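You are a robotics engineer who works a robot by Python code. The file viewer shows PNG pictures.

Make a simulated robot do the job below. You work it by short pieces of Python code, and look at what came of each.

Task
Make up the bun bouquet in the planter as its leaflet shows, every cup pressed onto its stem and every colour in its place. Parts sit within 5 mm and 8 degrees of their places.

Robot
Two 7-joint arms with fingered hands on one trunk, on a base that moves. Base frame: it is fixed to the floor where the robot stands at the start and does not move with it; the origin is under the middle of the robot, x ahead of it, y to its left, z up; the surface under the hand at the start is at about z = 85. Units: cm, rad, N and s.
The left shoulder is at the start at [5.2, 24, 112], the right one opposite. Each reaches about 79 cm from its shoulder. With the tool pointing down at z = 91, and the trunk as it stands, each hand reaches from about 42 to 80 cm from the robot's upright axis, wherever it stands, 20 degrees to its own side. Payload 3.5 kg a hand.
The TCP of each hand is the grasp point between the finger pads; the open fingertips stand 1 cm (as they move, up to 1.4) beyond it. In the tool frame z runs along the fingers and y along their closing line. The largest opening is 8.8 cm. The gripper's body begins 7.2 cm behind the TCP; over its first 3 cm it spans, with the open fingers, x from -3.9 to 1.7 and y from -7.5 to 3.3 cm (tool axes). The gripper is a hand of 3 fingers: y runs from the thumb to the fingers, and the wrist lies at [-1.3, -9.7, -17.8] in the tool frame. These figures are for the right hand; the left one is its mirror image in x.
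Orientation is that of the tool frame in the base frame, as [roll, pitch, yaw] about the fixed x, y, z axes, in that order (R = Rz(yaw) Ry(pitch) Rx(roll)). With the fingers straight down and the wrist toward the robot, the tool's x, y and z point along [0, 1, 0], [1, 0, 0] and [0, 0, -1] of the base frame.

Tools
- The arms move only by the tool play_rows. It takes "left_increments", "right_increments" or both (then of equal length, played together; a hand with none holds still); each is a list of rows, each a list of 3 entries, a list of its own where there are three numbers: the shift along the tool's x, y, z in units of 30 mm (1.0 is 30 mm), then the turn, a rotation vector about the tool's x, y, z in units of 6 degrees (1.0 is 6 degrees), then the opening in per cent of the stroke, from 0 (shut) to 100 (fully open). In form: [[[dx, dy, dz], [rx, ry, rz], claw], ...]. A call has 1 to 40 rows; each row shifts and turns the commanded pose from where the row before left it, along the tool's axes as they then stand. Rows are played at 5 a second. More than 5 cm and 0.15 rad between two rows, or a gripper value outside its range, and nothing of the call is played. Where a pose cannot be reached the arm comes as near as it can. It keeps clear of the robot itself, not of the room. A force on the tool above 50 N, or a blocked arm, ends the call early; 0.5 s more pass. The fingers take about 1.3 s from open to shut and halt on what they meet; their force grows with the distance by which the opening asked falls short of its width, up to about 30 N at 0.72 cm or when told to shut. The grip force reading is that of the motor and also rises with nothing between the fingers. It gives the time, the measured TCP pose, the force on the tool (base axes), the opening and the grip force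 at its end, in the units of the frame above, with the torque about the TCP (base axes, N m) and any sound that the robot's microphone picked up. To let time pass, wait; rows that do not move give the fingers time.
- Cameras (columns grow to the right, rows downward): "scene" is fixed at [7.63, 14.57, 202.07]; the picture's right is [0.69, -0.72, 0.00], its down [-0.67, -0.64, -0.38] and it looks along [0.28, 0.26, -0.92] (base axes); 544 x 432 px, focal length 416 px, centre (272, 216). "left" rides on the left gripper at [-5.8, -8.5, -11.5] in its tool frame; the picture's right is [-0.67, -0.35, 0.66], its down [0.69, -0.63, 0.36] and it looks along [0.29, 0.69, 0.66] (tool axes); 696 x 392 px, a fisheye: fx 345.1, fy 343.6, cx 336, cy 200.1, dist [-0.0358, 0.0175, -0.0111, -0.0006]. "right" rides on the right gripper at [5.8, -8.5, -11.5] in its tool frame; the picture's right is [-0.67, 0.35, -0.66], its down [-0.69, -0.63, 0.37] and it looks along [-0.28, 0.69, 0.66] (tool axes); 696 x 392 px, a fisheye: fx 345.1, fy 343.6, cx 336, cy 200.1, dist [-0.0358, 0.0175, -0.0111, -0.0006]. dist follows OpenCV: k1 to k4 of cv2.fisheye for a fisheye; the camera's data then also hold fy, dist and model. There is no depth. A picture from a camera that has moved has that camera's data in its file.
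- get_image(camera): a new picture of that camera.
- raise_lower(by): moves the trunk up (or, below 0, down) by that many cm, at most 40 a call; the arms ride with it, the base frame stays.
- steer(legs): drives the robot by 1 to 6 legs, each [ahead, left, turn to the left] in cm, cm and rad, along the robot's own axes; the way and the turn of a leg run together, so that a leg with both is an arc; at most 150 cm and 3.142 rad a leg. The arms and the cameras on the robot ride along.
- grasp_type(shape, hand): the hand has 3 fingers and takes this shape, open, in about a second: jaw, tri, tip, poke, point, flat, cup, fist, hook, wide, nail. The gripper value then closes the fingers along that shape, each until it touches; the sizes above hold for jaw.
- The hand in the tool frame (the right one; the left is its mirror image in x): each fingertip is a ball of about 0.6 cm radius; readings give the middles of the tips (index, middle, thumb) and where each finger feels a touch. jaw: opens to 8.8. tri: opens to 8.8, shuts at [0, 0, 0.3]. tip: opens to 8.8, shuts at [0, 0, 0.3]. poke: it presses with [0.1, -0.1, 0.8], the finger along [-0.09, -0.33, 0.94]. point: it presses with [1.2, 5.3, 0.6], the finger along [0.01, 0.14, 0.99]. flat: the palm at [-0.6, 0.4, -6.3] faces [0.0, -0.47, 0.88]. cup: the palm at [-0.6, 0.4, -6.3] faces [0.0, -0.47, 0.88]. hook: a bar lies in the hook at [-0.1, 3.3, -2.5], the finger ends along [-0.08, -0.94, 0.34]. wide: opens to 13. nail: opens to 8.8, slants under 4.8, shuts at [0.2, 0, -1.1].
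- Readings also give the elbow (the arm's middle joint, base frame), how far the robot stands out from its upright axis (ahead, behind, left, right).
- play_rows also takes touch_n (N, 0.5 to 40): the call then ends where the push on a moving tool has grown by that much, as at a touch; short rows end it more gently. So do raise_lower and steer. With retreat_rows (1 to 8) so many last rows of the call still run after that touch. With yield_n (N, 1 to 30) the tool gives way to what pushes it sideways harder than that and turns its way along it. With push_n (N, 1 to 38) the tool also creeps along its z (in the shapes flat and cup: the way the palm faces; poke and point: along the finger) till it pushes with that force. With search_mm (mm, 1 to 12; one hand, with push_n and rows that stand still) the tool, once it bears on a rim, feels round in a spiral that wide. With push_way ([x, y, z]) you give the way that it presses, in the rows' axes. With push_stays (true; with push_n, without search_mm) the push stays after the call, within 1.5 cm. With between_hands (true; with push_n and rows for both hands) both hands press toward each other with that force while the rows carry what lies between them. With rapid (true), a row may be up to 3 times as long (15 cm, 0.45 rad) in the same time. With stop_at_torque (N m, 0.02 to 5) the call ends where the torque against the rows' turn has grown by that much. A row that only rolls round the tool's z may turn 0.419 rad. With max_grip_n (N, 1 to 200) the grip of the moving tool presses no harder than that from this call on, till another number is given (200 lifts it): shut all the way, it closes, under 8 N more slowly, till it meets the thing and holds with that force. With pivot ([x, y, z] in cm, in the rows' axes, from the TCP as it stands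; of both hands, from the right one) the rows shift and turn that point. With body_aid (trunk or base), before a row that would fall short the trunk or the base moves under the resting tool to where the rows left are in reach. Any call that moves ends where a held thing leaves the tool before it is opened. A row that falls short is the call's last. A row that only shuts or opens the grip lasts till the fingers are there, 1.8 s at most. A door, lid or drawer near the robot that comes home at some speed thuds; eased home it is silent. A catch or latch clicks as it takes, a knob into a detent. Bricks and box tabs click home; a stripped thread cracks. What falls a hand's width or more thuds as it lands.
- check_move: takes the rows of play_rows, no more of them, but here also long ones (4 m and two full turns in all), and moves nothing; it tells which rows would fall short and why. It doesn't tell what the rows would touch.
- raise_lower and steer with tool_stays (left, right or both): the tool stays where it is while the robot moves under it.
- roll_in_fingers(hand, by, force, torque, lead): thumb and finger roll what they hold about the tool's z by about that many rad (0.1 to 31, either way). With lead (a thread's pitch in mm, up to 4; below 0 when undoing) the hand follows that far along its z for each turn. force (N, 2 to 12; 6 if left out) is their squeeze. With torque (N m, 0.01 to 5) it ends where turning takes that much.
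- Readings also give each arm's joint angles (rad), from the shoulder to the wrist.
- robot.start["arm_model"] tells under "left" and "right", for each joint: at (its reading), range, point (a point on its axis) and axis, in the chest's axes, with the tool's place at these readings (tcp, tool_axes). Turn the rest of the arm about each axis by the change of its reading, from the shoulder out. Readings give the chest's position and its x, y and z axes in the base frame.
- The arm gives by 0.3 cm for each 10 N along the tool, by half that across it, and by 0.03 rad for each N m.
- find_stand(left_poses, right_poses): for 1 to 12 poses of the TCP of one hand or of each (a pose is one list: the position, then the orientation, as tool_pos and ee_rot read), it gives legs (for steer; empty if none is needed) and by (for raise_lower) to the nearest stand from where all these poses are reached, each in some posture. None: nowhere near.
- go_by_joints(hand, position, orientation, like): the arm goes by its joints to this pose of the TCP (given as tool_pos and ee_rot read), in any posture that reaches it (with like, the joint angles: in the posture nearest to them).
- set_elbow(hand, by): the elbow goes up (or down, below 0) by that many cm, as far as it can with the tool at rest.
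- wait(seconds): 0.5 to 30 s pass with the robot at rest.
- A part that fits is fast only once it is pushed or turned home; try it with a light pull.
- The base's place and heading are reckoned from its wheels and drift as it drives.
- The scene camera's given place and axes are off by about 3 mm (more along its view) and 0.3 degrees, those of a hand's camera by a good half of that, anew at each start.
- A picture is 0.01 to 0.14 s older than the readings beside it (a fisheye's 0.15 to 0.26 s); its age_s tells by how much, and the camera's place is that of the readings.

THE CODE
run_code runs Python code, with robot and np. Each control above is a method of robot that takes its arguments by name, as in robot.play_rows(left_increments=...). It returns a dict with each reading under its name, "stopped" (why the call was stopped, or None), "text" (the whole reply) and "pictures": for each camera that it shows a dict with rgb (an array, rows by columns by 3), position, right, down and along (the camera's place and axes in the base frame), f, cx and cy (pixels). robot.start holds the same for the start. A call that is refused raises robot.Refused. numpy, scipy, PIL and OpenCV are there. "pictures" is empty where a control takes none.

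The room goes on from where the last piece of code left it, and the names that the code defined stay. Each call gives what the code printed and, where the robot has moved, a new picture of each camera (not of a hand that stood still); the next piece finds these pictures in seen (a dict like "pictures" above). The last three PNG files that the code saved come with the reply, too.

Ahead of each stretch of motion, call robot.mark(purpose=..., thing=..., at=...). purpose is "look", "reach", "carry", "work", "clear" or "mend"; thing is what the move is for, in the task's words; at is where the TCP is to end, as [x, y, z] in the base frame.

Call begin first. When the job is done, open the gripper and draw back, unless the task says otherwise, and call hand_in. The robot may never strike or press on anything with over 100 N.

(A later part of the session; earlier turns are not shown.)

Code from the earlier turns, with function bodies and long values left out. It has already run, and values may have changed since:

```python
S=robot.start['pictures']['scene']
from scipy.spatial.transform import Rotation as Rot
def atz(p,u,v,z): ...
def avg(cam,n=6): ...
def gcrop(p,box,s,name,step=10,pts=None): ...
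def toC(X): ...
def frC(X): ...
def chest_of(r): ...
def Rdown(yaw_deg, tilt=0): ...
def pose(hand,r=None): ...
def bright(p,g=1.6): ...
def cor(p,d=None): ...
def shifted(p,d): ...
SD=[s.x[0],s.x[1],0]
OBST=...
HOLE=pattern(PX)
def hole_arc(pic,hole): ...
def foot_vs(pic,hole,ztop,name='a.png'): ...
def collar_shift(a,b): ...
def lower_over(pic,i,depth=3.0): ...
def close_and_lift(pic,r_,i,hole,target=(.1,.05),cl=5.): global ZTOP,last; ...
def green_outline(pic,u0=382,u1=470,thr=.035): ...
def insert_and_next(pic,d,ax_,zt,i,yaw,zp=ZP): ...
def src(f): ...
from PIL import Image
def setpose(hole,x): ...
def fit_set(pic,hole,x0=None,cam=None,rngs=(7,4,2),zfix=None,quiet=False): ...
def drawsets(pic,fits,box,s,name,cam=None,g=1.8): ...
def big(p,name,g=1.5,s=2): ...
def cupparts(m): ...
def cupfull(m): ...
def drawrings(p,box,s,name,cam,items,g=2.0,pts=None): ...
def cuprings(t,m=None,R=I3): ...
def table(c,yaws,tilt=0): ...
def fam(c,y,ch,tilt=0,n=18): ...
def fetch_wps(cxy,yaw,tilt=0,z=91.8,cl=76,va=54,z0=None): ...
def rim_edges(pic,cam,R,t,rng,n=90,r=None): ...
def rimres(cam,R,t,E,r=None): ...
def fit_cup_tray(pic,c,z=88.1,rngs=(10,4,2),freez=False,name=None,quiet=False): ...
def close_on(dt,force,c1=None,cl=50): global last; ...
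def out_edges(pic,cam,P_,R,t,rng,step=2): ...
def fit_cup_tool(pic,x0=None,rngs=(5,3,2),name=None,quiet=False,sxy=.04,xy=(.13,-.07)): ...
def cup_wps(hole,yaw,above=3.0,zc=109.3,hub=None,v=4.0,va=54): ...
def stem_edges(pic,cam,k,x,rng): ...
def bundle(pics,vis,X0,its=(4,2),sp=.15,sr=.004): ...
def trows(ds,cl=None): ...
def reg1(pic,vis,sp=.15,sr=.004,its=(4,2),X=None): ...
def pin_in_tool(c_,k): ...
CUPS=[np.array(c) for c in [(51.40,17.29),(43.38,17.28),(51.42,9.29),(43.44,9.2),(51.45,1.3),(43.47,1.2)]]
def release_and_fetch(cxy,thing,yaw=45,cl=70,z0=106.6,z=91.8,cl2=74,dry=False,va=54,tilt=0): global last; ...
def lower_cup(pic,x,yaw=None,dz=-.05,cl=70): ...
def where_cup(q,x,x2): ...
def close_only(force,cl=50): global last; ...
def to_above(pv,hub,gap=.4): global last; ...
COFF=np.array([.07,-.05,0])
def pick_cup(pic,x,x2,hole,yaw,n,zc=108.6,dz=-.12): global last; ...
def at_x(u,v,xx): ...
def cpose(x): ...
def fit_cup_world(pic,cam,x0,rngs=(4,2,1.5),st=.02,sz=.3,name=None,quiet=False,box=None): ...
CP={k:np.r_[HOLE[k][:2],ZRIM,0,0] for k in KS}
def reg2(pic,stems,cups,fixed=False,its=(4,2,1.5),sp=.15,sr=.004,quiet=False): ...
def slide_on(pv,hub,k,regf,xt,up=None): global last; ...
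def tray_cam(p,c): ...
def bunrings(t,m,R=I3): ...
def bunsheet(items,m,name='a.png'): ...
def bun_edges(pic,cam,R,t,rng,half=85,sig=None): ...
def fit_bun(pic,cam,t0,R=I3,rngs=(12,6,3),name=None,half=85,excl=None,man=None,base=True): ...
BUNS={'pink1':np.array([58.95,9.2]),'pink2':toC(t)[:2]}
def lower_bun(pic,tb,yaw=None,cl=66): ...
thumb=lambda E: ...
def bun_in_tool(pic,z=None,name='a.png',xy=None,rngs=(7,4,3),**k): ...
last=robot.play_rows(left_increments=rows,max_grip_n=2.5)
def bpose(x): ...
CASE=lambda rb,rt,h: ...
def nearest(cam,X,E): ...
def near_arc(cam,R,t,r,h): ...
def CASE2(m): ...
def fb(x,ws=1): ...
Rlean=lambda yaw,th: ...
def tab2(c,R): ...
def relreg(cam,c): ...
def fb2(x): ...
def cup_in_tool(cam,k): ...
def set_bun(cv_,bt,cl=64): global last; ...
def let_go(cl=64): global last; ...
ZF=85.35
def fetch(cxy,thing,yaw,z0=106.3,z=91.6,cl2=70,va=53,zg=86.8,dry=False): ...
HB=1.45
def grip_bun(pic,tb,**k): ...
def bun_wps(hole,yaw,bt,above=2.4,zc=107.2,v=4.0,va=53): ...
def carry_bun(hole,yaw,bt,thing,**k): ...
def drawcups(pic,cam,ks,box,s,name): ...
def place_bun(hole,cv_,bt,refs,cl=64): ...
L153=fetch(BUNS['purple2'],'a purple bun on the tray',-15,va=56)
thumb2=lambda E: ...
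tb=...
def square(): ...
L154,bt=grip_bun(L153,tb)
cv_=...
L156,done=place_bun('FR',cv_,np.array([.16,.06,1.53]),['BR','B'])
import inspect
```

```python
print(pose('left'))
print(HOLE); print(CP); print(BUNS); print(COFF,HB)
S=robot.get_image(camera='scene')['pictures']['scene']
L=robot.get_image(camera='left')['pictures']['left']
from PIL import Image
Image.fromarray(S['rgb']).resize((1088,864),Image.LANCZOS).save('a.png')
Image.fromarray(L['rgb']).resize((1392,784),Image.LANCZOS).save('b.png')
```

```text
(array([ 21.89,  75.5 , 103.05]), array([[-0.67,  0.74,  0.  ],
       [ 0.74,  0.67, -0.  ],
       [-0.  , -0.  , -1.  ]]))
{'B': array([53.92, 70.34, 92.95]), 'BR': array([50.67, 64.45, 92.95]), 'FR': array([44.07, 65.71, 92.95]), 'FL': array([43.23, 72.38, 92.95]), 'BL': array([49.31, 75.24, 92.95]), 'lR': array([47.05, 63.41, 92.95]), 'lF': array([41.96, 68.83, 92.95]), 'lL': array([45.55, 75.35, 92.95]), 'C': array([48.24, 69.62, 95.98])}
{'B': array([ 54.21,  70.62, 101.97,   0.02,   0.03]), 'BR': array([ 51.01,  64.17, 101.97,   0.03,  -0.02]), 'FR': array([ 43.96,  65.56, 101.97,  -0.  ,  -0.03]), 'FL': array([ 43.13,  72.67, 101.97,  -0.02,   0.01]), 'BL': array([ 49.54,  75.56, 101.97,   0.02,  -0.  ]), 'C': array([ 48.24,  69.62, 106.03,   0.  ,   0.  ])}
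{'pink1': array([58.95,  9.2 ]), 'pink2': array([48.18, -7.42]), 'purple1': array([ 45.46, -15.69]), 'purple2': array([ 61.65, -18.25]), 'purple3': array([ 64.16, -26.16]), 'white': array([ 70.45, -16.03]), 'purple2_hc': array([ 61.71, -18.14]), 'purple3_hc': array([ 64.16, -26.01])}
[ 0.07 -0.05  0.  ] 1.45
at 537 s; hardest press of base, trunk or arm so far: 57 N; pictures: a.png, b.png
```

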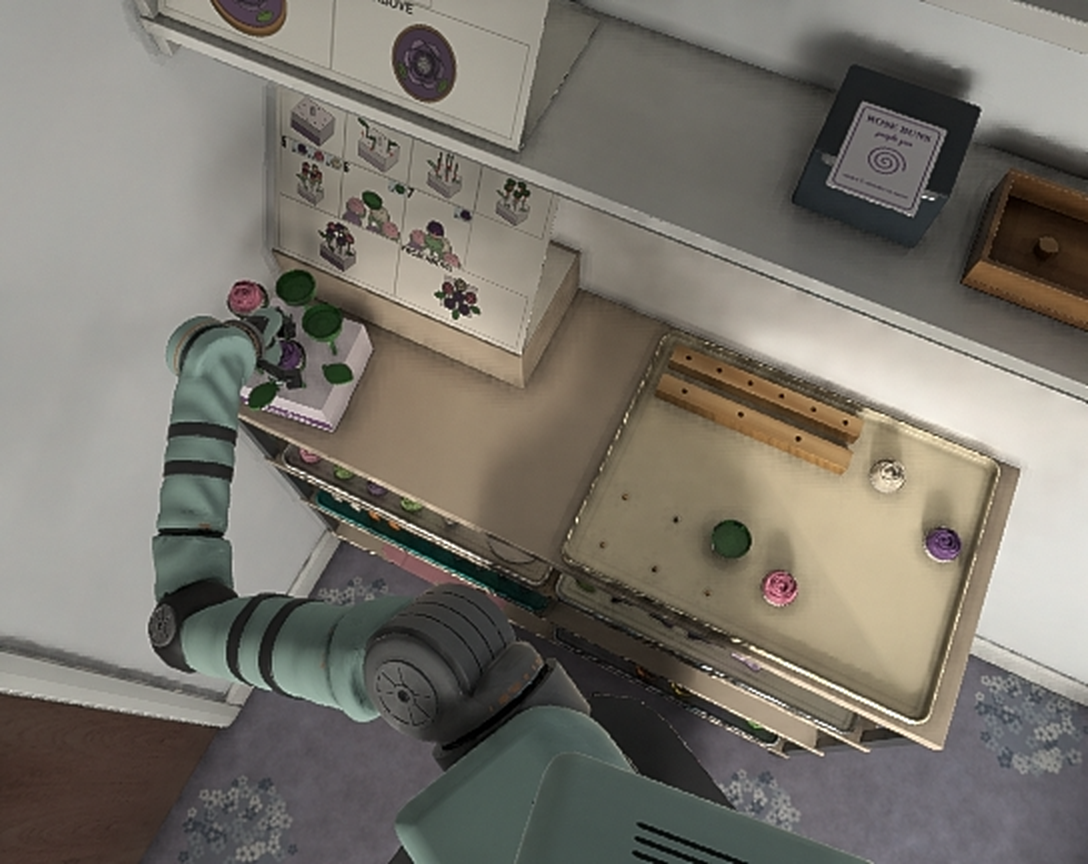

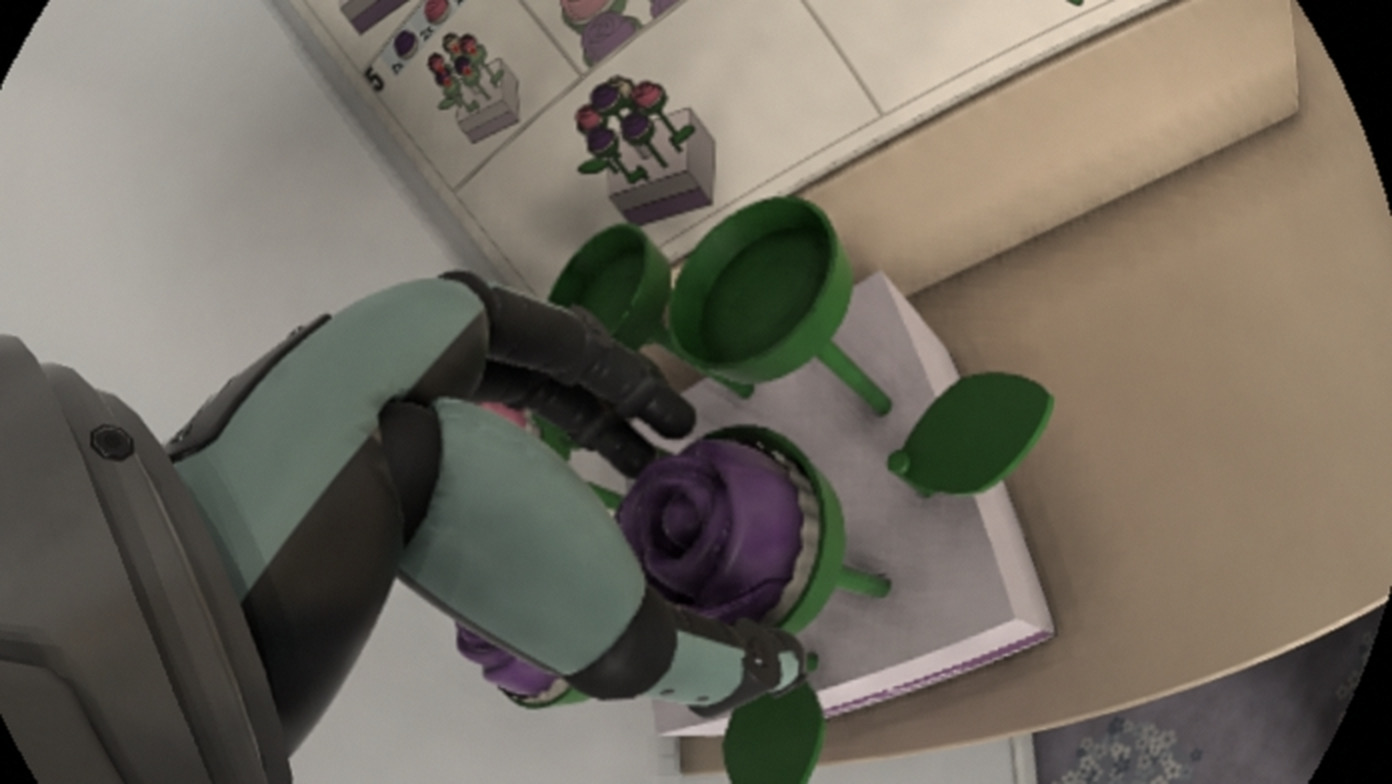

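```python
ch=chest_of(last)
print(table(np.r_[BUNS['pink2'],86.8],[-15,0,10,20,30,45]))
for y in (10,20): fetch(BUNS['pink2'],'pink bun',y,va=54,dry=True)
```

```text
-15:0.86/11 0:0.80/11 10:0.68/11 20:0.57/11 30:0.50/11 45:0.34/11
worst-case clearance 6.7 fore-shelf at [ 48.32  50.35 106.02]
(True, 25)
worst-case clearance 6.6 fore-shelf at [ 48.32  50.36 106.02]
(True, 25)
at 537 s; hardest press of base, trunk or arm so far: 57 N; pictures: scene
```

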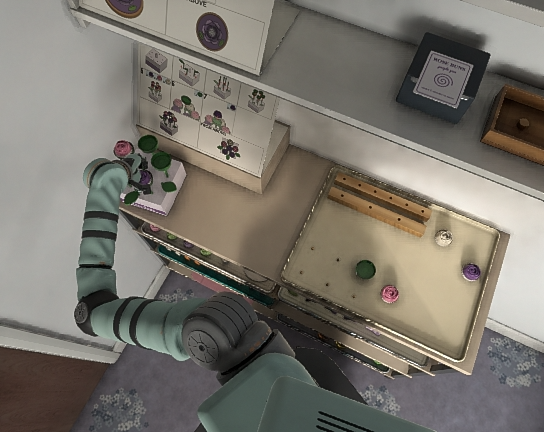

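```python
L=fetch(BUNS['pink2'],'second pink bun',22,va=53)
L157=L
tb=fit_bun(L,cor(L),frC(np.r_[BUNS['pink2'],ZF]),name='a.png',excl=thumb2)
S=avg('scene',4); gcrop(bright(S,1.3),(95,125,205,225),9,'b.png')
```

```text
worst-case clearance 6.7 fore-shelf at [ 48.16  50.44 106.03]
(True, 25)
t 542.9 stopped: None | C [48.76 -7.31 91.44] yaw 22.5 z [ 0.  0. -1.] F [-0.55  0.59  0.  ] T [ 0.    0.01 -0.01] open 6.18 grip 0.1
   q [ 0.41  0.14 -0.69  1.67  0.59 -2.38  2.4 ] elbow [ 30.65  17.28 104.37] tips [[-0.54, 3.77, 0.32], [1.0, 3.74, 0.38], [-0.02, -3.75, 0.25]]
   > left joints allow a turn about the tool's z of: [1.92, -0.349]
   > hardest press of base, trunk or arm so far: 57 N
   > stops so far: 1
bun [48.14 -7.33 85.35] n 57 rms 0.48
at 543 s; hardest press of base, trunk or arm so far: 57 N; pictures: scene, left, a.png, b.png
```

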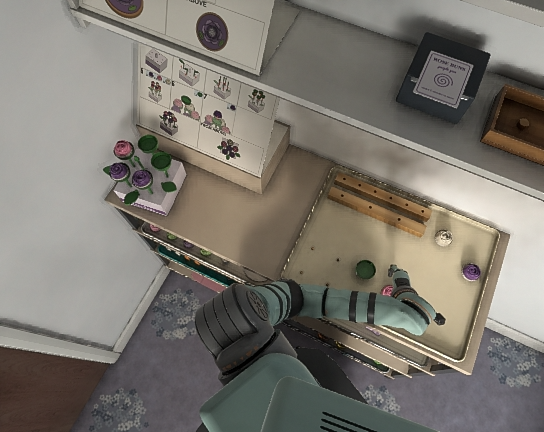

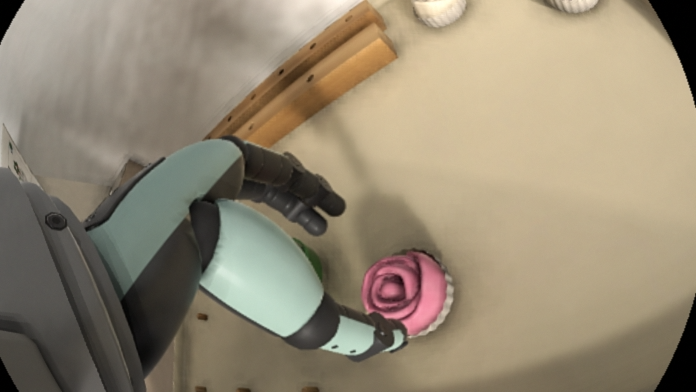

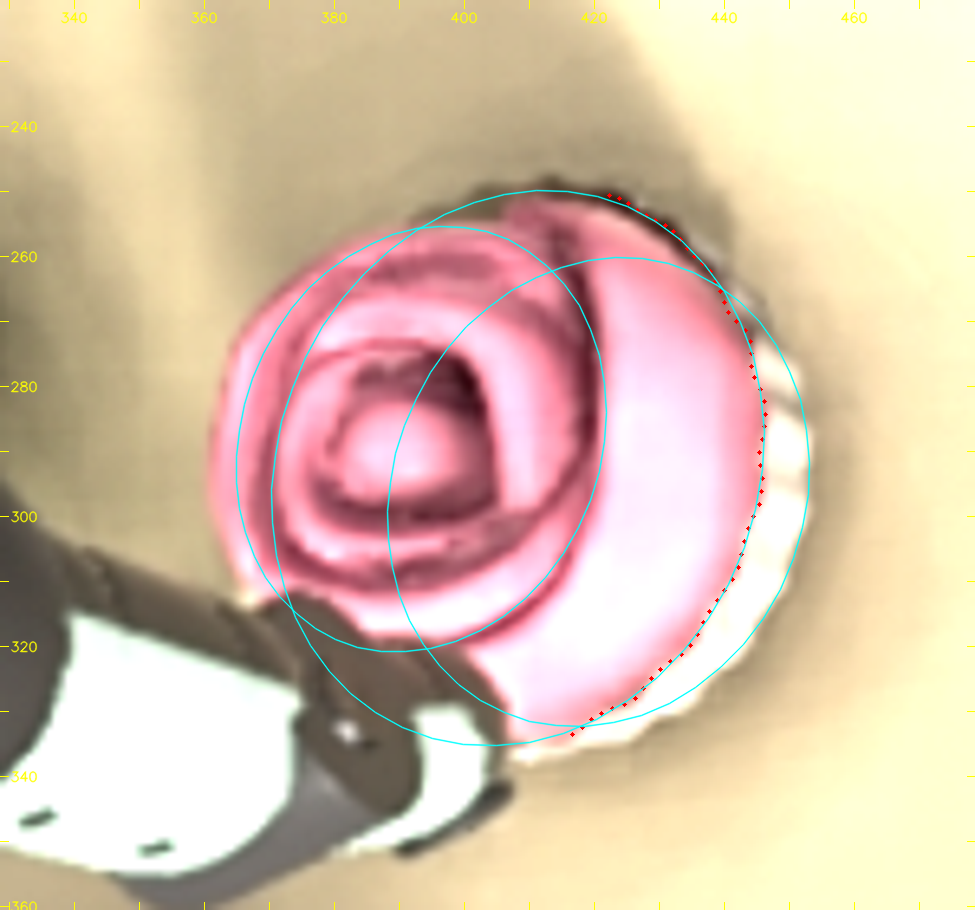

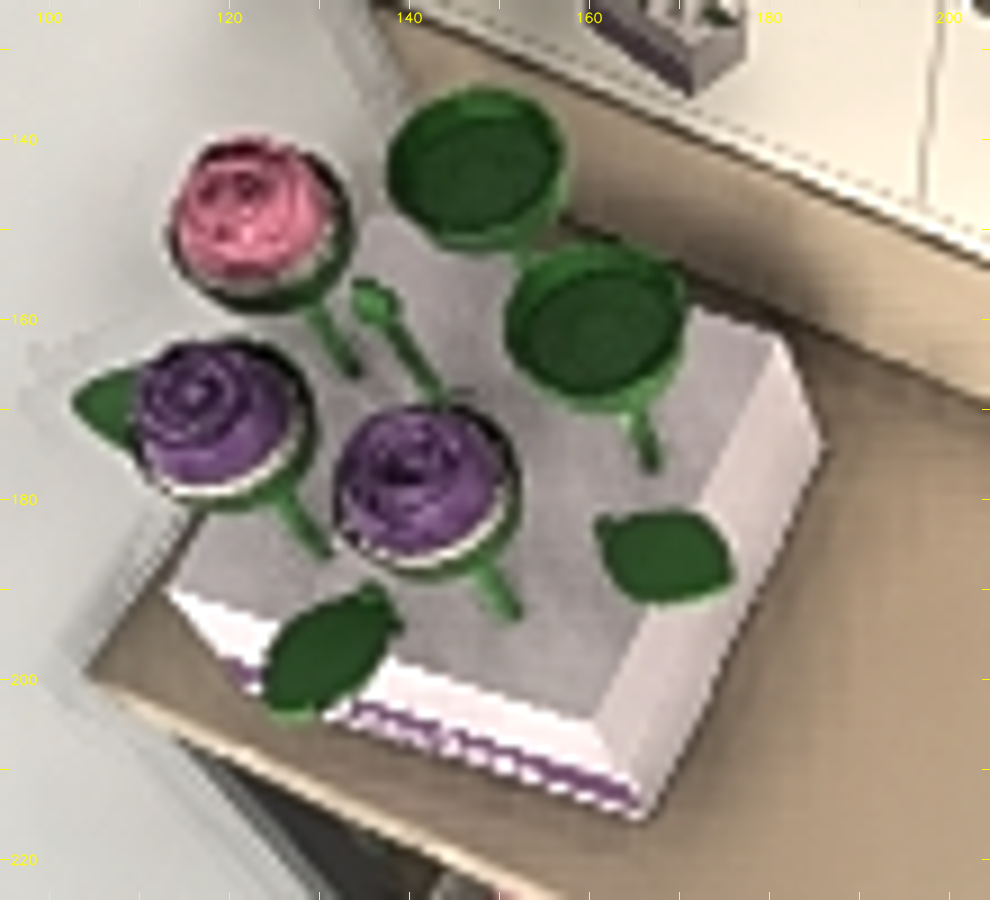

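```python
L,bt=grip_bun(L,tb); L158=L
print(bt, square())
```

```text
t 544.2 stopped: None | C [48.29 -7.32 86.98] yaw 22.5 z [ 0.  0. -1.] F [-1.23 -0.24  0.  ] T [ 0.02 -0.03  0.04] open 6.12 grip 0.0
   q [ 0.42  0.19 -0.79  1.55  0.55 -2.21  2.44] elbow [ 31.75  17.8  104.41] tips [[-0.48, 3.57, 0.3], [1.01, 3.6, 0.48], [-0.02, -3.75, 0.25]]
   > left joints allow a turn about the tool's z of: [1.92, -0.524]
   > hardest press of base, trunk or arm so far: 57 N
   > stops so far: 1
bun [-0.05 -0.15  1.61] n 44 rms 0.59
off [-0.13 -0.11  0.16]
t 545.6 stopped: None | C [48.32 -7.5  86.86] yaw 22.5 z [ 0.  0. -1.] F [-0.53 -0.36  0.1 ] T [-0.04  0.02 -0.01] open 4.51 grip 2.8
   q [ 0.42  0.18 -0.8   1.54  0.55 -2.2   2.44] elbow [ 31.43  17.96 104.51] tips [[-0.53, 2.61, 0.25], [0.98, 2.54, 0.26], [-0.04, -3.03, 0.32]]
   > left_touch: [[-0.38, 2.08, 0.33], [0.81, 2.06, 0.3], [0.14, -2.47, 0.3]]
   > left joints allow a turn about the tool's z of: [1.92, -0.524]
   > hardest press of base, trunk or arm so far: 57 N
   > stops so far: 1
bun [ 0.19 -0.17  1.46] n 43 rms 0.59
touch below tips [ 0.08  0.04 -0.02]
[ 0.19 -0.17  1.46] True
at 546 s; hardest press of base, trunk or arm so far: 57 N; pictures: scene, left, a.png, b.png
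```

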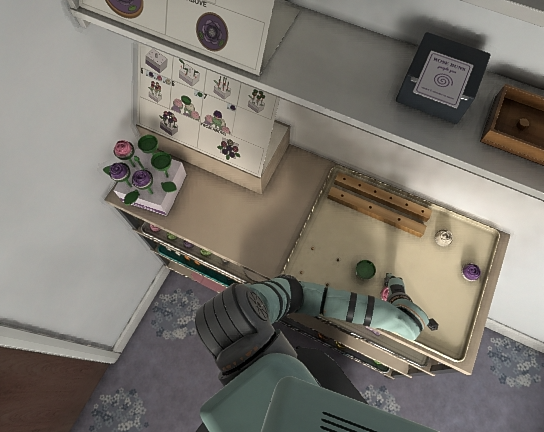

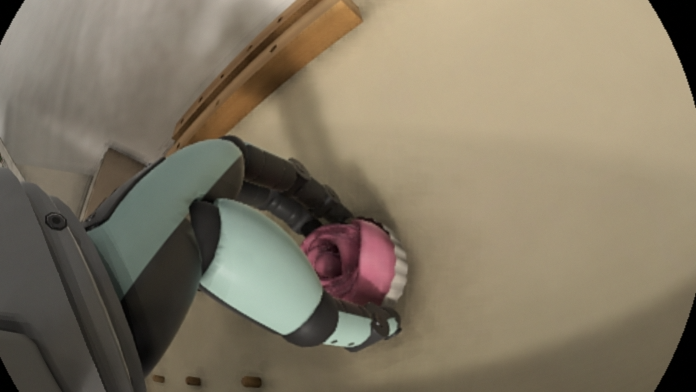

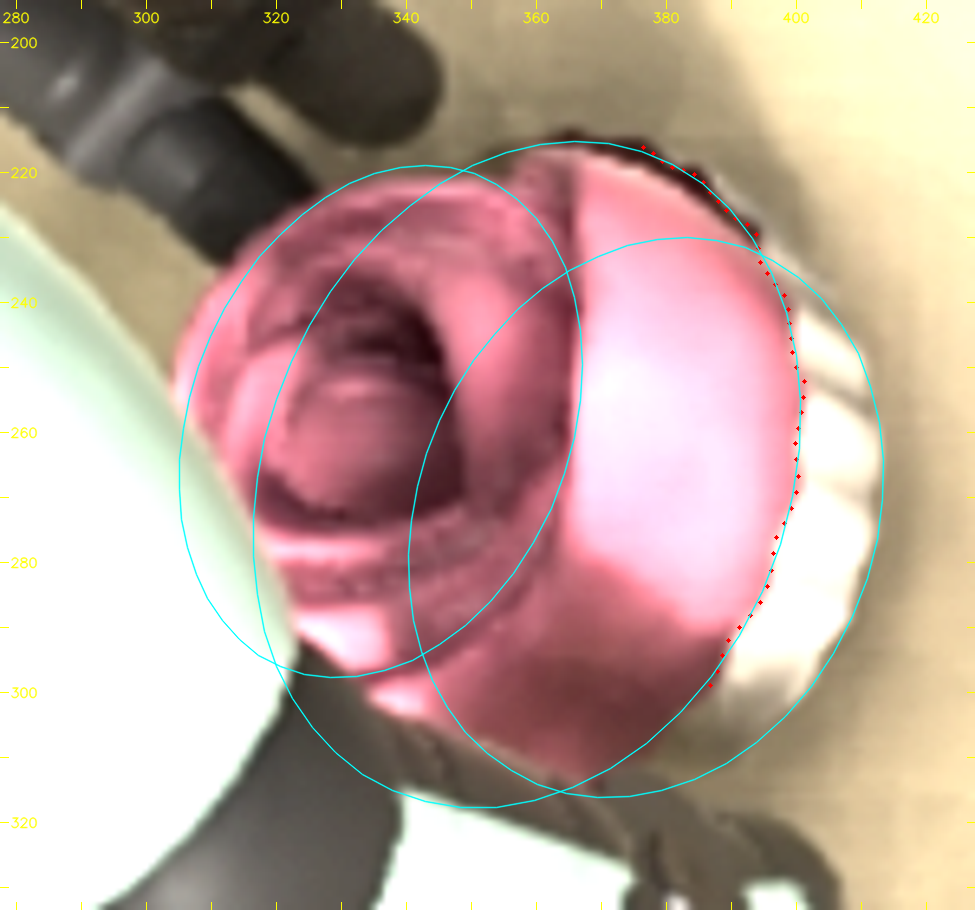

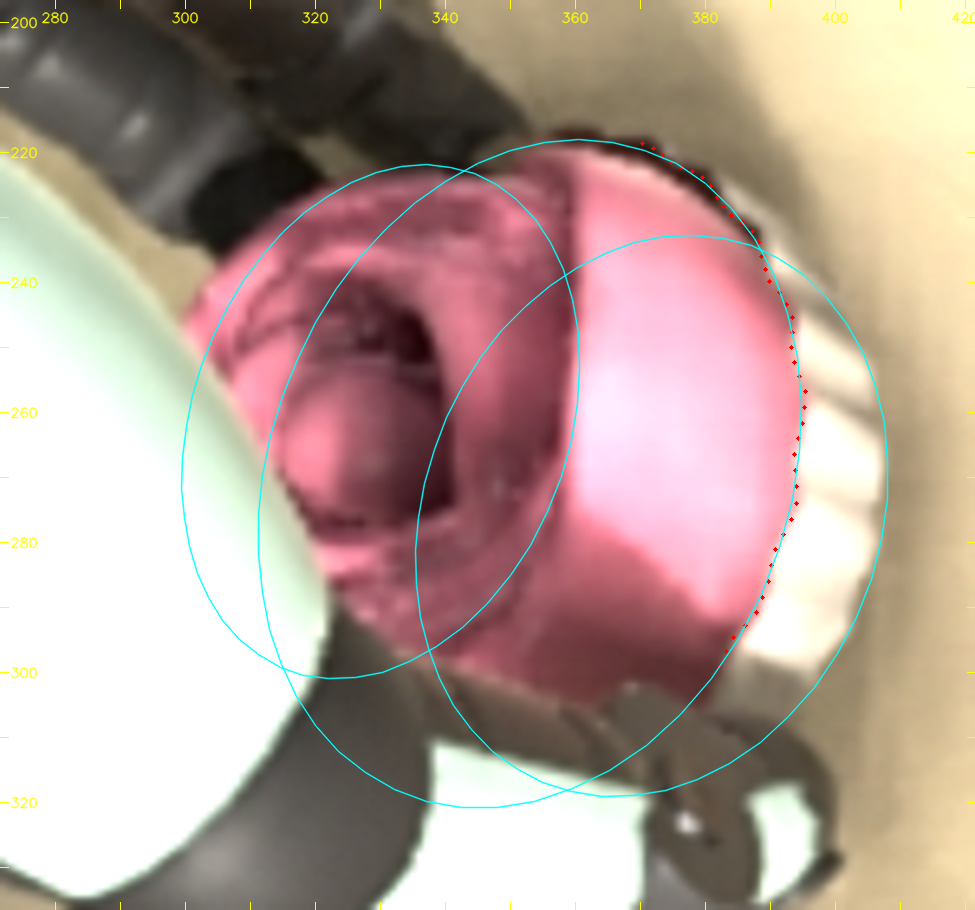

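```python
L=carry_bun('BR',25,bt,'second pink bun to the back-right cup',zc=107.2,va=52); L159=L
bt=bun_in_tool(L,z=bt[2],xy=bt[:2])
c_,o=reg2(L,[],['BR','B']); cv_=cup_in_tool(c_,'BR')
print(o)
```

```text
worst-case clearance 6.1 fore-shelf at [ 51.26  50.21 106.54]
t 551.7 stopped: None | C [ 51.4   64.06 105.53] yaw 24.9 z [ 0.    0.01 -1.  ] F [ 0.96 -0.62  0.3 ] T [0.01 0.02 0.  ] open 4.19 grip 3.3
   q [-0.68  0.93  0.96  1.51  1.38 -1.3   0.52] elbow [ 15.57  50.57 119.59] tips [[-0.51, 2.62, 0.43], [0.98, 2.54, 0.26], [0.01, -3.03, 0.14]]
   > left_touch: [[-0.44, 2.25, 0.3], [0.8, 2.2, 0.38], [0.04, -2.44, 0.21]]
   > left joints allow a turn about the tool's z of: [1.396, -1.745]
   > hardest press of base, trunk or arm so far: 57 N
   > stops so far: 1
bun [ 0.31 -0.12  1.46] n 34 rms 0.53
reg n {} [71, 4] rms 0.32 shift [0.02 0.01 0.08] {'BR': (array([ 0.33, -0.29]), array([ 1.74, -1.8 ])), 'B': (array([0.23, 0.28]), array([1.2 , 1.62]))}
cup rim in tool [ 0.25 -0.38  3.56]
{'BR': array([ 51.01,  64.15, 101.97,   0.03,  -0.03]), 'B': array([ 54.15,  70.62, 101.97,   0.02,   0.03])}
at 552 s; hardest press of base, trunk or arm so far: 57 N; pictures: scene, left, a.png
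```

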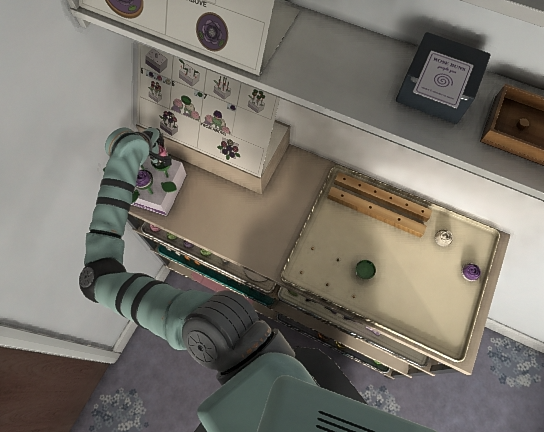

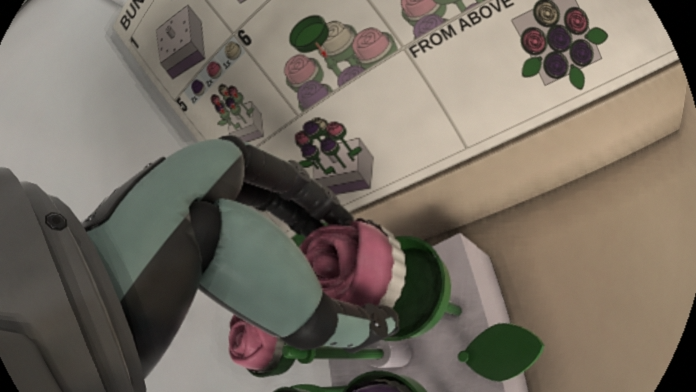

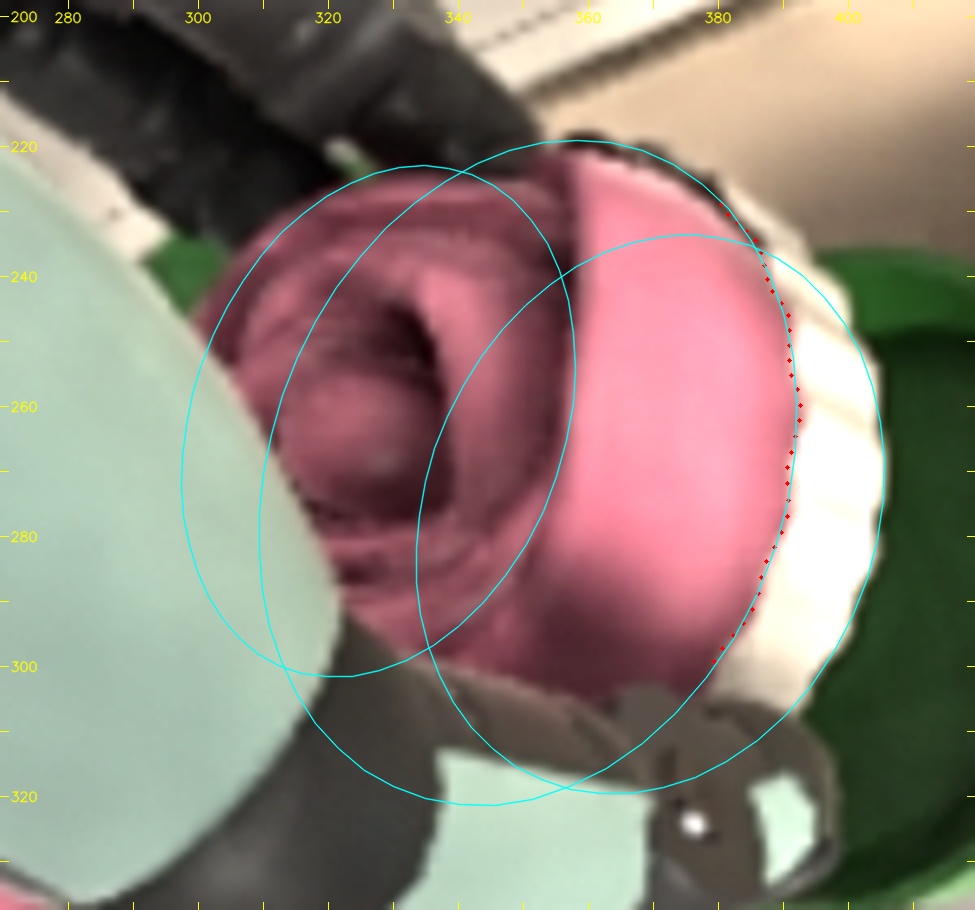

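```python
CP['BR']=o['BR']
L,done=place_bun('BR',cv_,bt,['BR']); L160=L; print(done)
```

```text
move [-0.06 -0.26  1.75]
reg n {} [61] rms 0.47 shift [ 0.04 -0.07  0.09] {'BR': (array([ 0.33, -0.29]), array([ 1.73, -1.81]))}
cup rim in tool [ 0.34 -0.07  2.04]
t 554.5 stopped: stopped in row 4 (left hand): the force on the tool changed by as much as was asked; the commanded pose now lies on the row's line, as far along as the tool got | C [ 51.3   63.9  103.01] yaw 24.9 z [ 0.    0.01 -1.  ] F [0.03 0.1  0.8 ] T [ 0.03 -0.07  0.02] open 4.19 grip 3.3
   q [-0.65  0.89  0.92  1.49  1.33 -1.24  0.49] elbow [ 15.5   49.68 118.38] tips [[-0.46, 2.51, 0.42], [0.98, 2.54, 0.26], [0.01, -3.03, 0.14]]
   > left_touch: [[-0.41, 2.08, 0.31], [1.11, 2.42, 0.86], [0.07, -2.37, 0.21]]
   > left joints allow a turn about the tool's z of: [1.396, -2.443]
   > hardest press of base, trunk or arm so far: 57 N
   > stops so far: 1
   > stopped in row 4 (left hand): the force on the tool changed by as much as was asked; the commanded pose now lies on the row's line, as far along as the tool got
reg n {} [55] rms 0.45 shift [ 0.07 -0.09 -0.01] {'BR': (array([ 0.33, -0.29]), array([ 1.74, -1.82]))}
cup rim in tool [ 0.45 -0.14  0.92]
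t 555.7 stopped: None | C [ 51.17  63.89 102.91] yaw 24.9 z [ 0.  0. -1.] F [-0.92  0.08 -0.4 ] T [ 0.04 -0.02  0.02] open 5.71 grip 0.0
   q [-0.65  0.89  0.92  1.49  1.33 -1.24  0.49] elbow [ 15.23  49.84 118.47] tips [[-0.44, 3.38, 0.37], [1.03, 3.48, 0.27], [0.0, -3.48, 0.22]]
   > left joints allow a turn about the tool's z of: [1.396, -2.443]
   > hardest press of base, trunk or arm so far: 57 N
   > stops so far: 1
True
at 556 s; hardest press of base, trunk or arm so far: 57 N; pictures: scene, left, a.png, b.png
```

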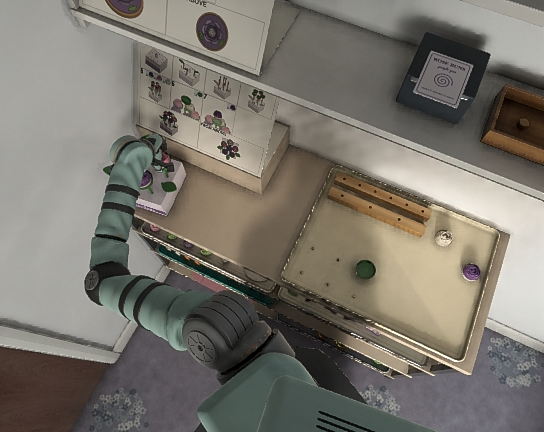

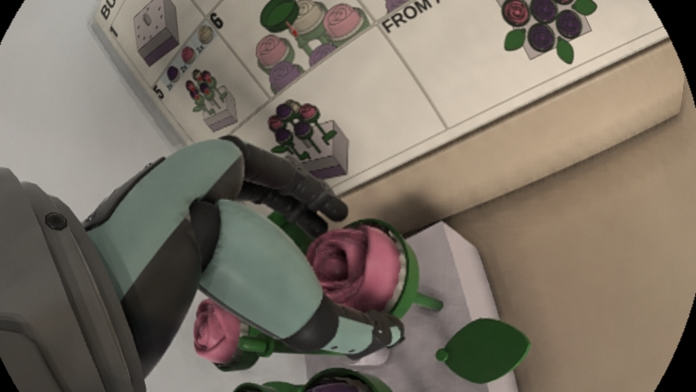

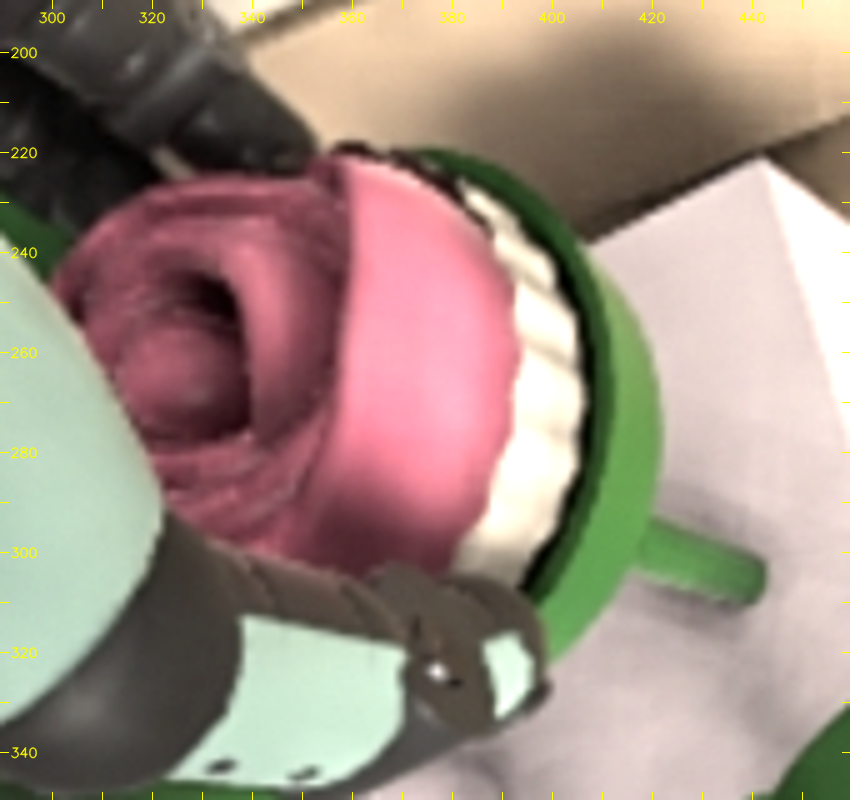

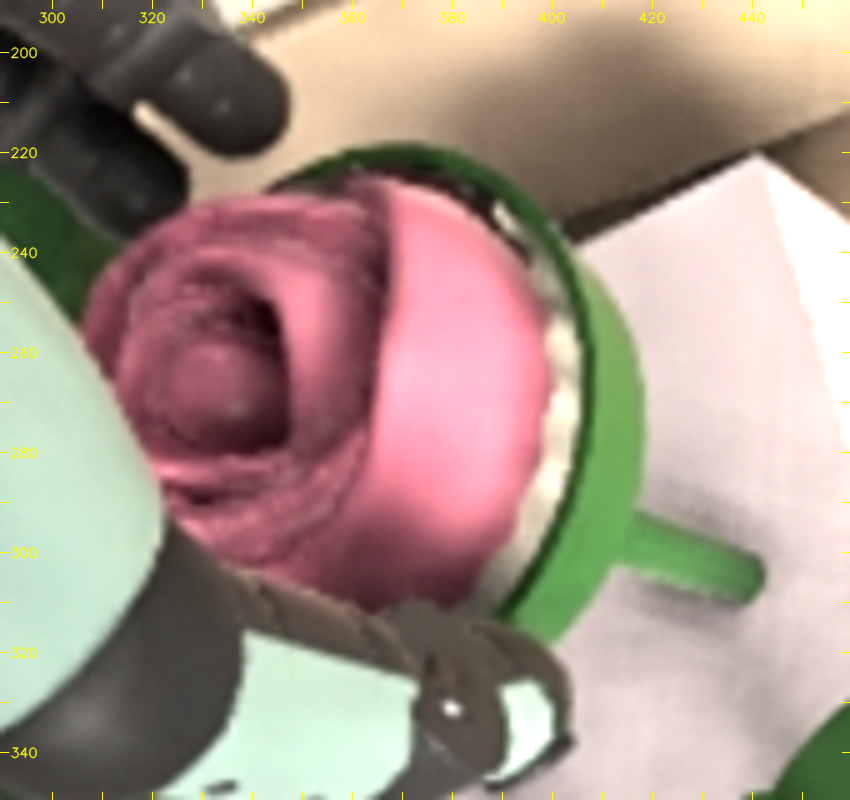

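```python
print(last['text'])
ch=chest_of(last); print(ch)
S=avg('scene',6)
gcrop(bright(shifted(S,SD),1.2),(400,200,510,310),9,'a.png')
for k in ('white','purple3'):
    for y in (-50,-35,-20):
        R=Rdown(y); pz=list(map(float,frC(np.r_[BUNS[k],86.8])))+list(map(float,Rot.from_matrix(R).as_euler('xyz')))
        r=robot.find_stand(left_poses=[pz]); print(k,y,r['text'].split('\n')[0])
```

```text
time: 555.7
left_tool_pos: [29.46, 76.37, 102.91]
left_ee_rot: [3.138, -0.003, 2.312]
left_force: [-0.9, -0.2, -0.4]
left_mean force: [-0.08, -0.26, 0.48]
left_wrist_torque: [0.04, -0.01, 0.02]
left_opening: 5.71
left_finger_force: 0.0
left_shape: jaw
left_fingertips: [[-0.44, 3.38, 0.37], [1.03, 3.48, 0.27], [0.0, -3.48, 0.22]]
left_joint angles: [-0.653, 0.89, 0.916, 1.492, 1.33, -1.243, 0.489]
left_elbow: [-0.55, 52.11, 118.47]
right_tool_pos: [47.13, -33.4, 129.42]
right_ee_rot: [3.139, -0.002, 1.62]
right_force: [-0.1, 0.9, -0.3]
right_mean force: [-0.16, 0.12, 0.01]
right_wrist_torque: [0.06, 0.01, 0.01]
right_opening: 8.75
right_finger_force: 0.0
right_shape: jaw
right_fingertips: [[0.6, 4.94, 0.23], [-0.89, 4.99, 0.27], [0.01, -5.02, 0.08]]
right_joint angles: [1.34, 1.503, -0.899, 1.906, -2.053, 1.504, -3.0]
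right_elbow: [13.55, -48.92, 139.59]
left joints allow a turn about the tool's z of: [1.396, -2.443]
trunk travel left (down, up): [-38.7, 6.7]
robot x, y, heading: [5.27, 3.01, -0.158]
stands out: [53.9, 26.4, 82.0, 56.7]
chest position: [2.39, 3.48, 131.29]
chest axes: [[0.9876, -0.1566, -0.0136], [0.1566, 0.9877, -0.0008], [0.0136, -0.0014, 0.9999]]
hardest press of base, trunk or arm so far: 57 N
stops so far: 1
(array([  2.39,   3.48, 131.29]), array([[ 0.99,  0.16,  0.01],
       [-0.16,  0.99, -0.  ],
       [-0.01, -0.  ,  1.  ]]))
white -50 legs: [[0.0, 0.0, -0.262]]
white -35 legs: []
white -20 legs: []
purple3 -50 legs: [[0.0, 0.0, -0.262]]
purple3 -35 legs: [[0.0, -7.5, 0.0]]
purple3 -20 legs: [[0.0, -7.5, 0.0]]
at 556 s; hardest press of base, trunk or arm so far: 57 N; pictures: scene, a.png
```

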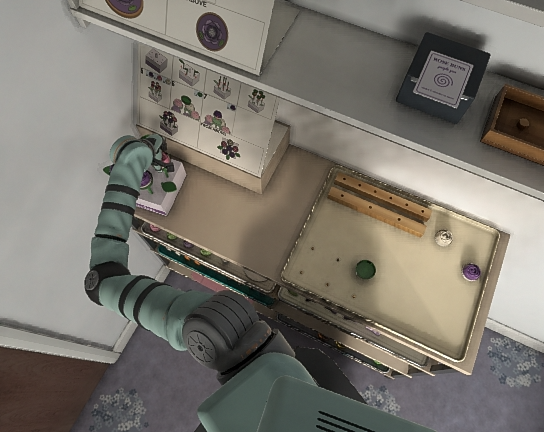

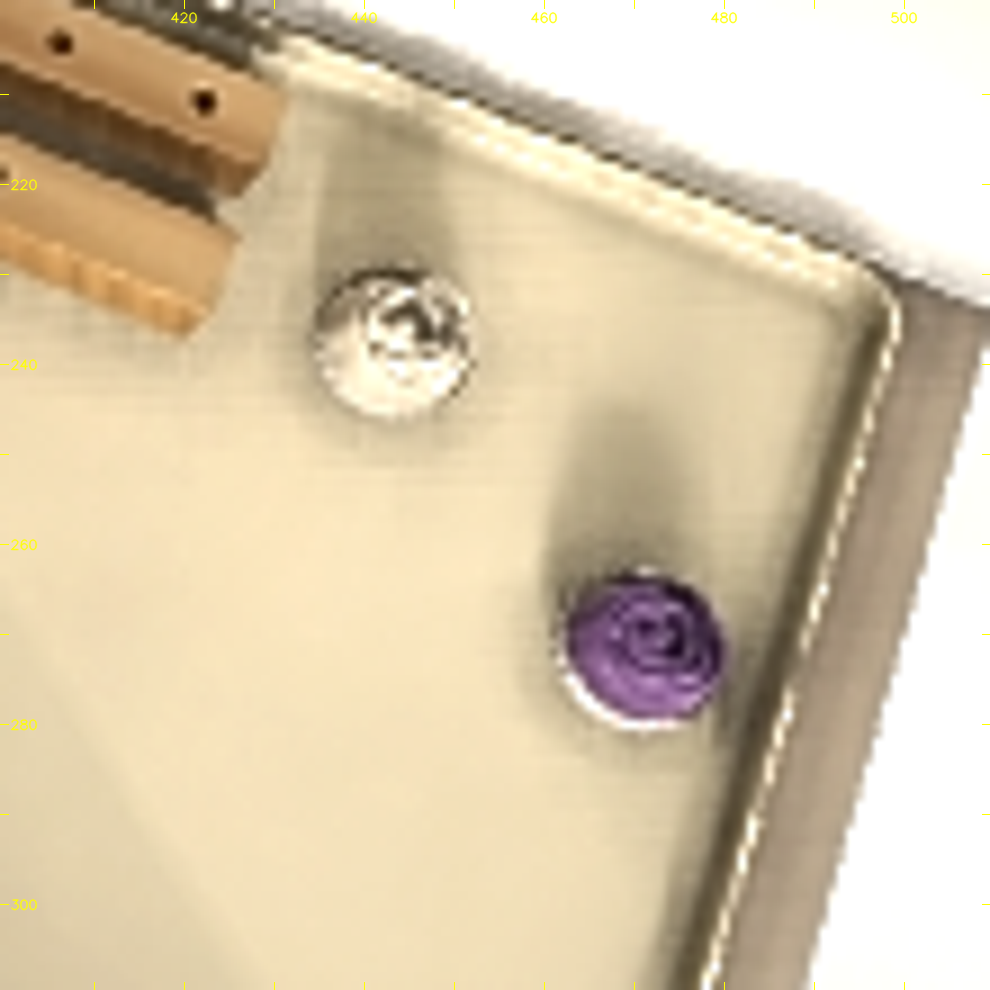

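```python
Ss=shifted(S,SD)
for uv in [(497,240),(490,268),(486,280),(479,308),(460,215),(485,226)]:
    print(uv,toC(atz(Ss,*uv,87.3)))
print('rack end',[toC(atz(Ss,*uv,z)) for uv,z in [((426,226),88),((421,237),85.4),((431,211),89.5)]])
print('white bud',toC(atz(Ss,444.5,235.6,ZF+2.9)),'purple bud',toC(atz(Ss,472.3,270.3,ZF+2.9)))
ch0=chest_of(last)
for dz in (0,-4,-6,-8,-10):
    ch=(ch0[0]+[0,0,dz],ch0[1])
    print(dz,'white',table(np.r_[BUNS['white'],86.8],[-60,-45,-35,-20,-10,0,10]))
    print(dz,'purp3',table(np.r_[BUNS['purple3'],86.8],[-70,-60,-45,-35,-20,-10,0]))
    print(dz,'B',table(np.r_[CP['B'][:2],103],[10,25,40,55]),'|',table(np.r_[CP['B'][:2],107.5],[10,25,40,55]))
    print(dz,'C',table(np.r_[CP['C'][:2],106],[10,25,40,55,70]),'|',table(np.r_[CP['C'][:2],110.5],[10,25,40,55,70]))
    print(dz,'cup',table(np.r_[CUPS[4][:2],87.9],[0,15,30,45]))
ch=ch0
for k,y in (('white',-35),('purple3',-45)):
    R=Rdown(y); pz=list(map(float,frC(np.r_[BUNS[k],86.8])))+list(map(float,Rot.from_matrix(R).as_euler('xyz')))
    r=robot.find_stand(left_poses=[pz]); print(k,y,r['text'])
```

```text
(497, 240) [ 76.49 -30.47  87.3 ]
(490, 268) [ 67.3 -30.8  87.3]
(486, 280) [ 63.39 -30.68  87.3 ]
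(479, 308) [ 54.87 -30.99  87.3 ]
(460, 215) [ 79.47 -18.55  87.3 ]
(485, 226) [ 79.27 -26.19  87.3 ]
rack end [array([ 71.27, -10.38,  88.  ]), array([ 68.61, -10.62,  85.4 ]), array([75.68, -9.96, 89.5 ])]
white bud [ 70.62 -16.09  88.25] purple bud [ 64.01 -26.15  88.25]
0 white -60:-- -45:-- -35:-- -20:-- -10:-- 0:-- 10:--
0 purp3 -70:-- -60:-- -45:-- -35:-- -20:-- -10:-- 0:--
0 B 10:0.75/7 25:0.93/10 40:1.04/11 55:1.09/9 | 10:0.82/7 25:1.00/10 40:1.10/10 55:1.14/9
0 C 10:0.96/8 25:1.03/11 40:1.06/10 55:1.06/9 70:1.04/8 | 10:0.91/8 25:0.96/11 40:0.97/10 55:0.94/9 70:0.98/8
0 cup 0:0.73/8 15:0.79/9 30:0.64/11 45:0.48/11
-4 white -60:-- -45:-- -35:-- -20:-- -10:-- 0:-- 10:--
-4 purp3 -70:-- -60:-- -45:-- -35:-- -20:-- -10:-- 0:--
-4 B 10:0.82/7 25:0.99/10 40:1.09/11 55:1.14/9 | 10:0.86/7 25:1.02/10 40:1.10/10 55:1.07/9
-4 C 10:0.92/8 25:0.96/11 40:0.98/10 55:0.95/9 70:0.97/8 | 10:0.82/8 25:0.85/11 40:0.85/10 55:0.88/9 70:0.94/8
-4 cup 0:0.62/8 15:0.68/9 30:0.55/8 45:0.40/8
-6 white -60:-- -45:-- -35:-- -20:-- -10:-- 0:-- 10:--
-6 purp3 -70:-- -60:-- -45:-- -35:-- -20:-- -10:-- 0:--
-6 B 10:0.84/7 25:1.01/10 40:1.11/10 55:1.14/10 | 10:0.86/7 25:1.03/10 40:1.06/10 55:1.03/9
-6 C 10:0.87/8 25:0.92/10 40:0.93/10 55:0.89/9 70:0.94/8 | 10:0.81/8 25:0.82/11 40:0.85/10 55:0.85/9 70:0.91/8
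-6 cup 0:0.57/7 15:0.63/7 30:0.50/7 45:0.38/7
-8 white -60:-- -45:-- -35:-- -20:-- -10:-- 0:-- 10:--
-8 purp3 -70:-- -60:-- -45:-- -35:-- -20:-- -10:-- 0:--
-8 B 10:0.86/7 25:1.02/9 40:1.10/9 55:1.08/9 | 10:0.86/7 25:1.02/10 40:1.01/10 55:1.00/9
-8 C 10:0.82/8 25:0.86/9 40:0.86/9 55:0.88/9 70:0.94/9 | 10:0.80/8 25:0.81/11 40:0.82/10 55:0.87/9 70:0.94/8
-8 cup 0:0.53/5 15:0.59/5 30:0.47/5 45:0.30/6
-10 white -60:-- -45:0.20/12 -35:0.38/12 -20:0.37/12 -10:-- 0:-- 10:--
-10 purp3 -70:-- -60:-- -45:-- -35:-- -20:-- -10:-- 0:--
-10 B 10:0.86/7 25:1.03/8 40:1.07/8 55:1.03/8 | 10:0.86/7 25:0.97/10 40:0.98/10 55:1.00/9
-10 C 10:0.81/8 25:0.82/8 40:0.85/8 55:0.85/8 70:0.91/8 | 10:0.77/8 25:0.80/10 40:0.79/10 55:0.87/9 70:0.92/9
-10 cup 0:0.49/4 15:0.54/4 30:0.38/4 45:0.21/6
white -35 legs: []
by: -30.0
purple3 -45 legs: [[0.0, -7.5, 0.0]]
by: -30.0
at 556 s; hardest press of base, trunk or arm so far: 57 N; pictures: scene
```

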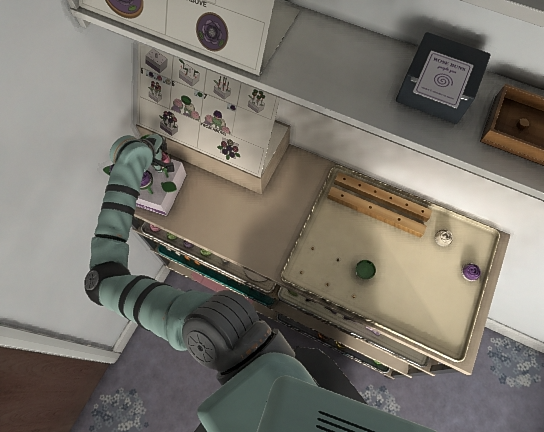

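```python
gcrop(bright(S,2.2),(180,280,440,432),4.5,'a.png',step=20)
print(OBST)
print(robot.start['text'][:1800])
print(toC([5.27,3.01,0]))
```

```text
{'counter': ((37.4, -33, 0), (81, 82, 85.1)), 'tray': ((38.5, -31, 85), (81, 22.5, 87.3)), 'cups': ((40.5, -2, 85), (55.2, 20, 88.3)), 'stand': ((60.3, 39, 85), (81, 82, 96)), 'wall': ((-12, 81.7, 0), (90, 99, 200)), 'planter': ((39.5, 61, 85), (57, 78.5, 93)), 'shelf': ((61, -40, 134), (82, 82, 140)), 'buns': ((43, -29, 85), (73, 11, 89.5)), 'leaves': ((36, 57, 93), (49, 81, 98))}
time: 0.0
left_tool_pos: [34.81, 44.09, 111.23]
left_ee_rot: [3.141, 0.0, 1.568]
left_force: [0.1, 0.2, -0.3]
left_wrist_torque: [-0.01, 0.0, 0.03]
left_opening: 8.77
left_finger_force: 0.1
left_shape: jaw
left_fingertips: [[-0.52, 4.94, 0.12], [0.86, 4.97, 0.31], [-0.01, -5.01, 0.15]]
left_joint angles: [-0.489, 1.503, 1.283, 2.124, 2.248, -1.845, 0.997]
left_elbow: [2.39, 54.15, 113.6]
right_tool_pos: [40.5, 0.61, 115.21]
right_ee_rot: [-3.141, -0.001, 1.57]
right_force: [-0.8, 0.9, 0.5]
right_wrist_torque: [0.04, -0.02, -0.01]
right_opening: 8.74
right_finger_force: 0.1
right_shape: jaw
right_fingertips: [[0.6, 4.94, 0.23], [-0.89, 4.99, 0.27], [0.01, -5.02, 0.08]]
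right_joint angles: [2.402, 0.845, -1.417, 1.998, -2.066, 1.82, -2.033]
right_elbow: [30.04, -29.72, 134.81]
trunk travel left (down, up): [-20.0, 25.5]
robot x, y, heading: [-0.18, -0.14, -0.001]
stands out: [46.9, 23.0, 60.7, 34.7]
chest position: [2.45, 0.3, 112.04]
chest axes: [[0.9849, -0.0003, -0.173], [0.0, 1.0, -0.0016], [0.173, 0.0015, 0.9849]]
[5.93 1.28 0.  ]
at 556 s; hardest press of base, trunk or arm so far: 57 N; pictures: a.png
```

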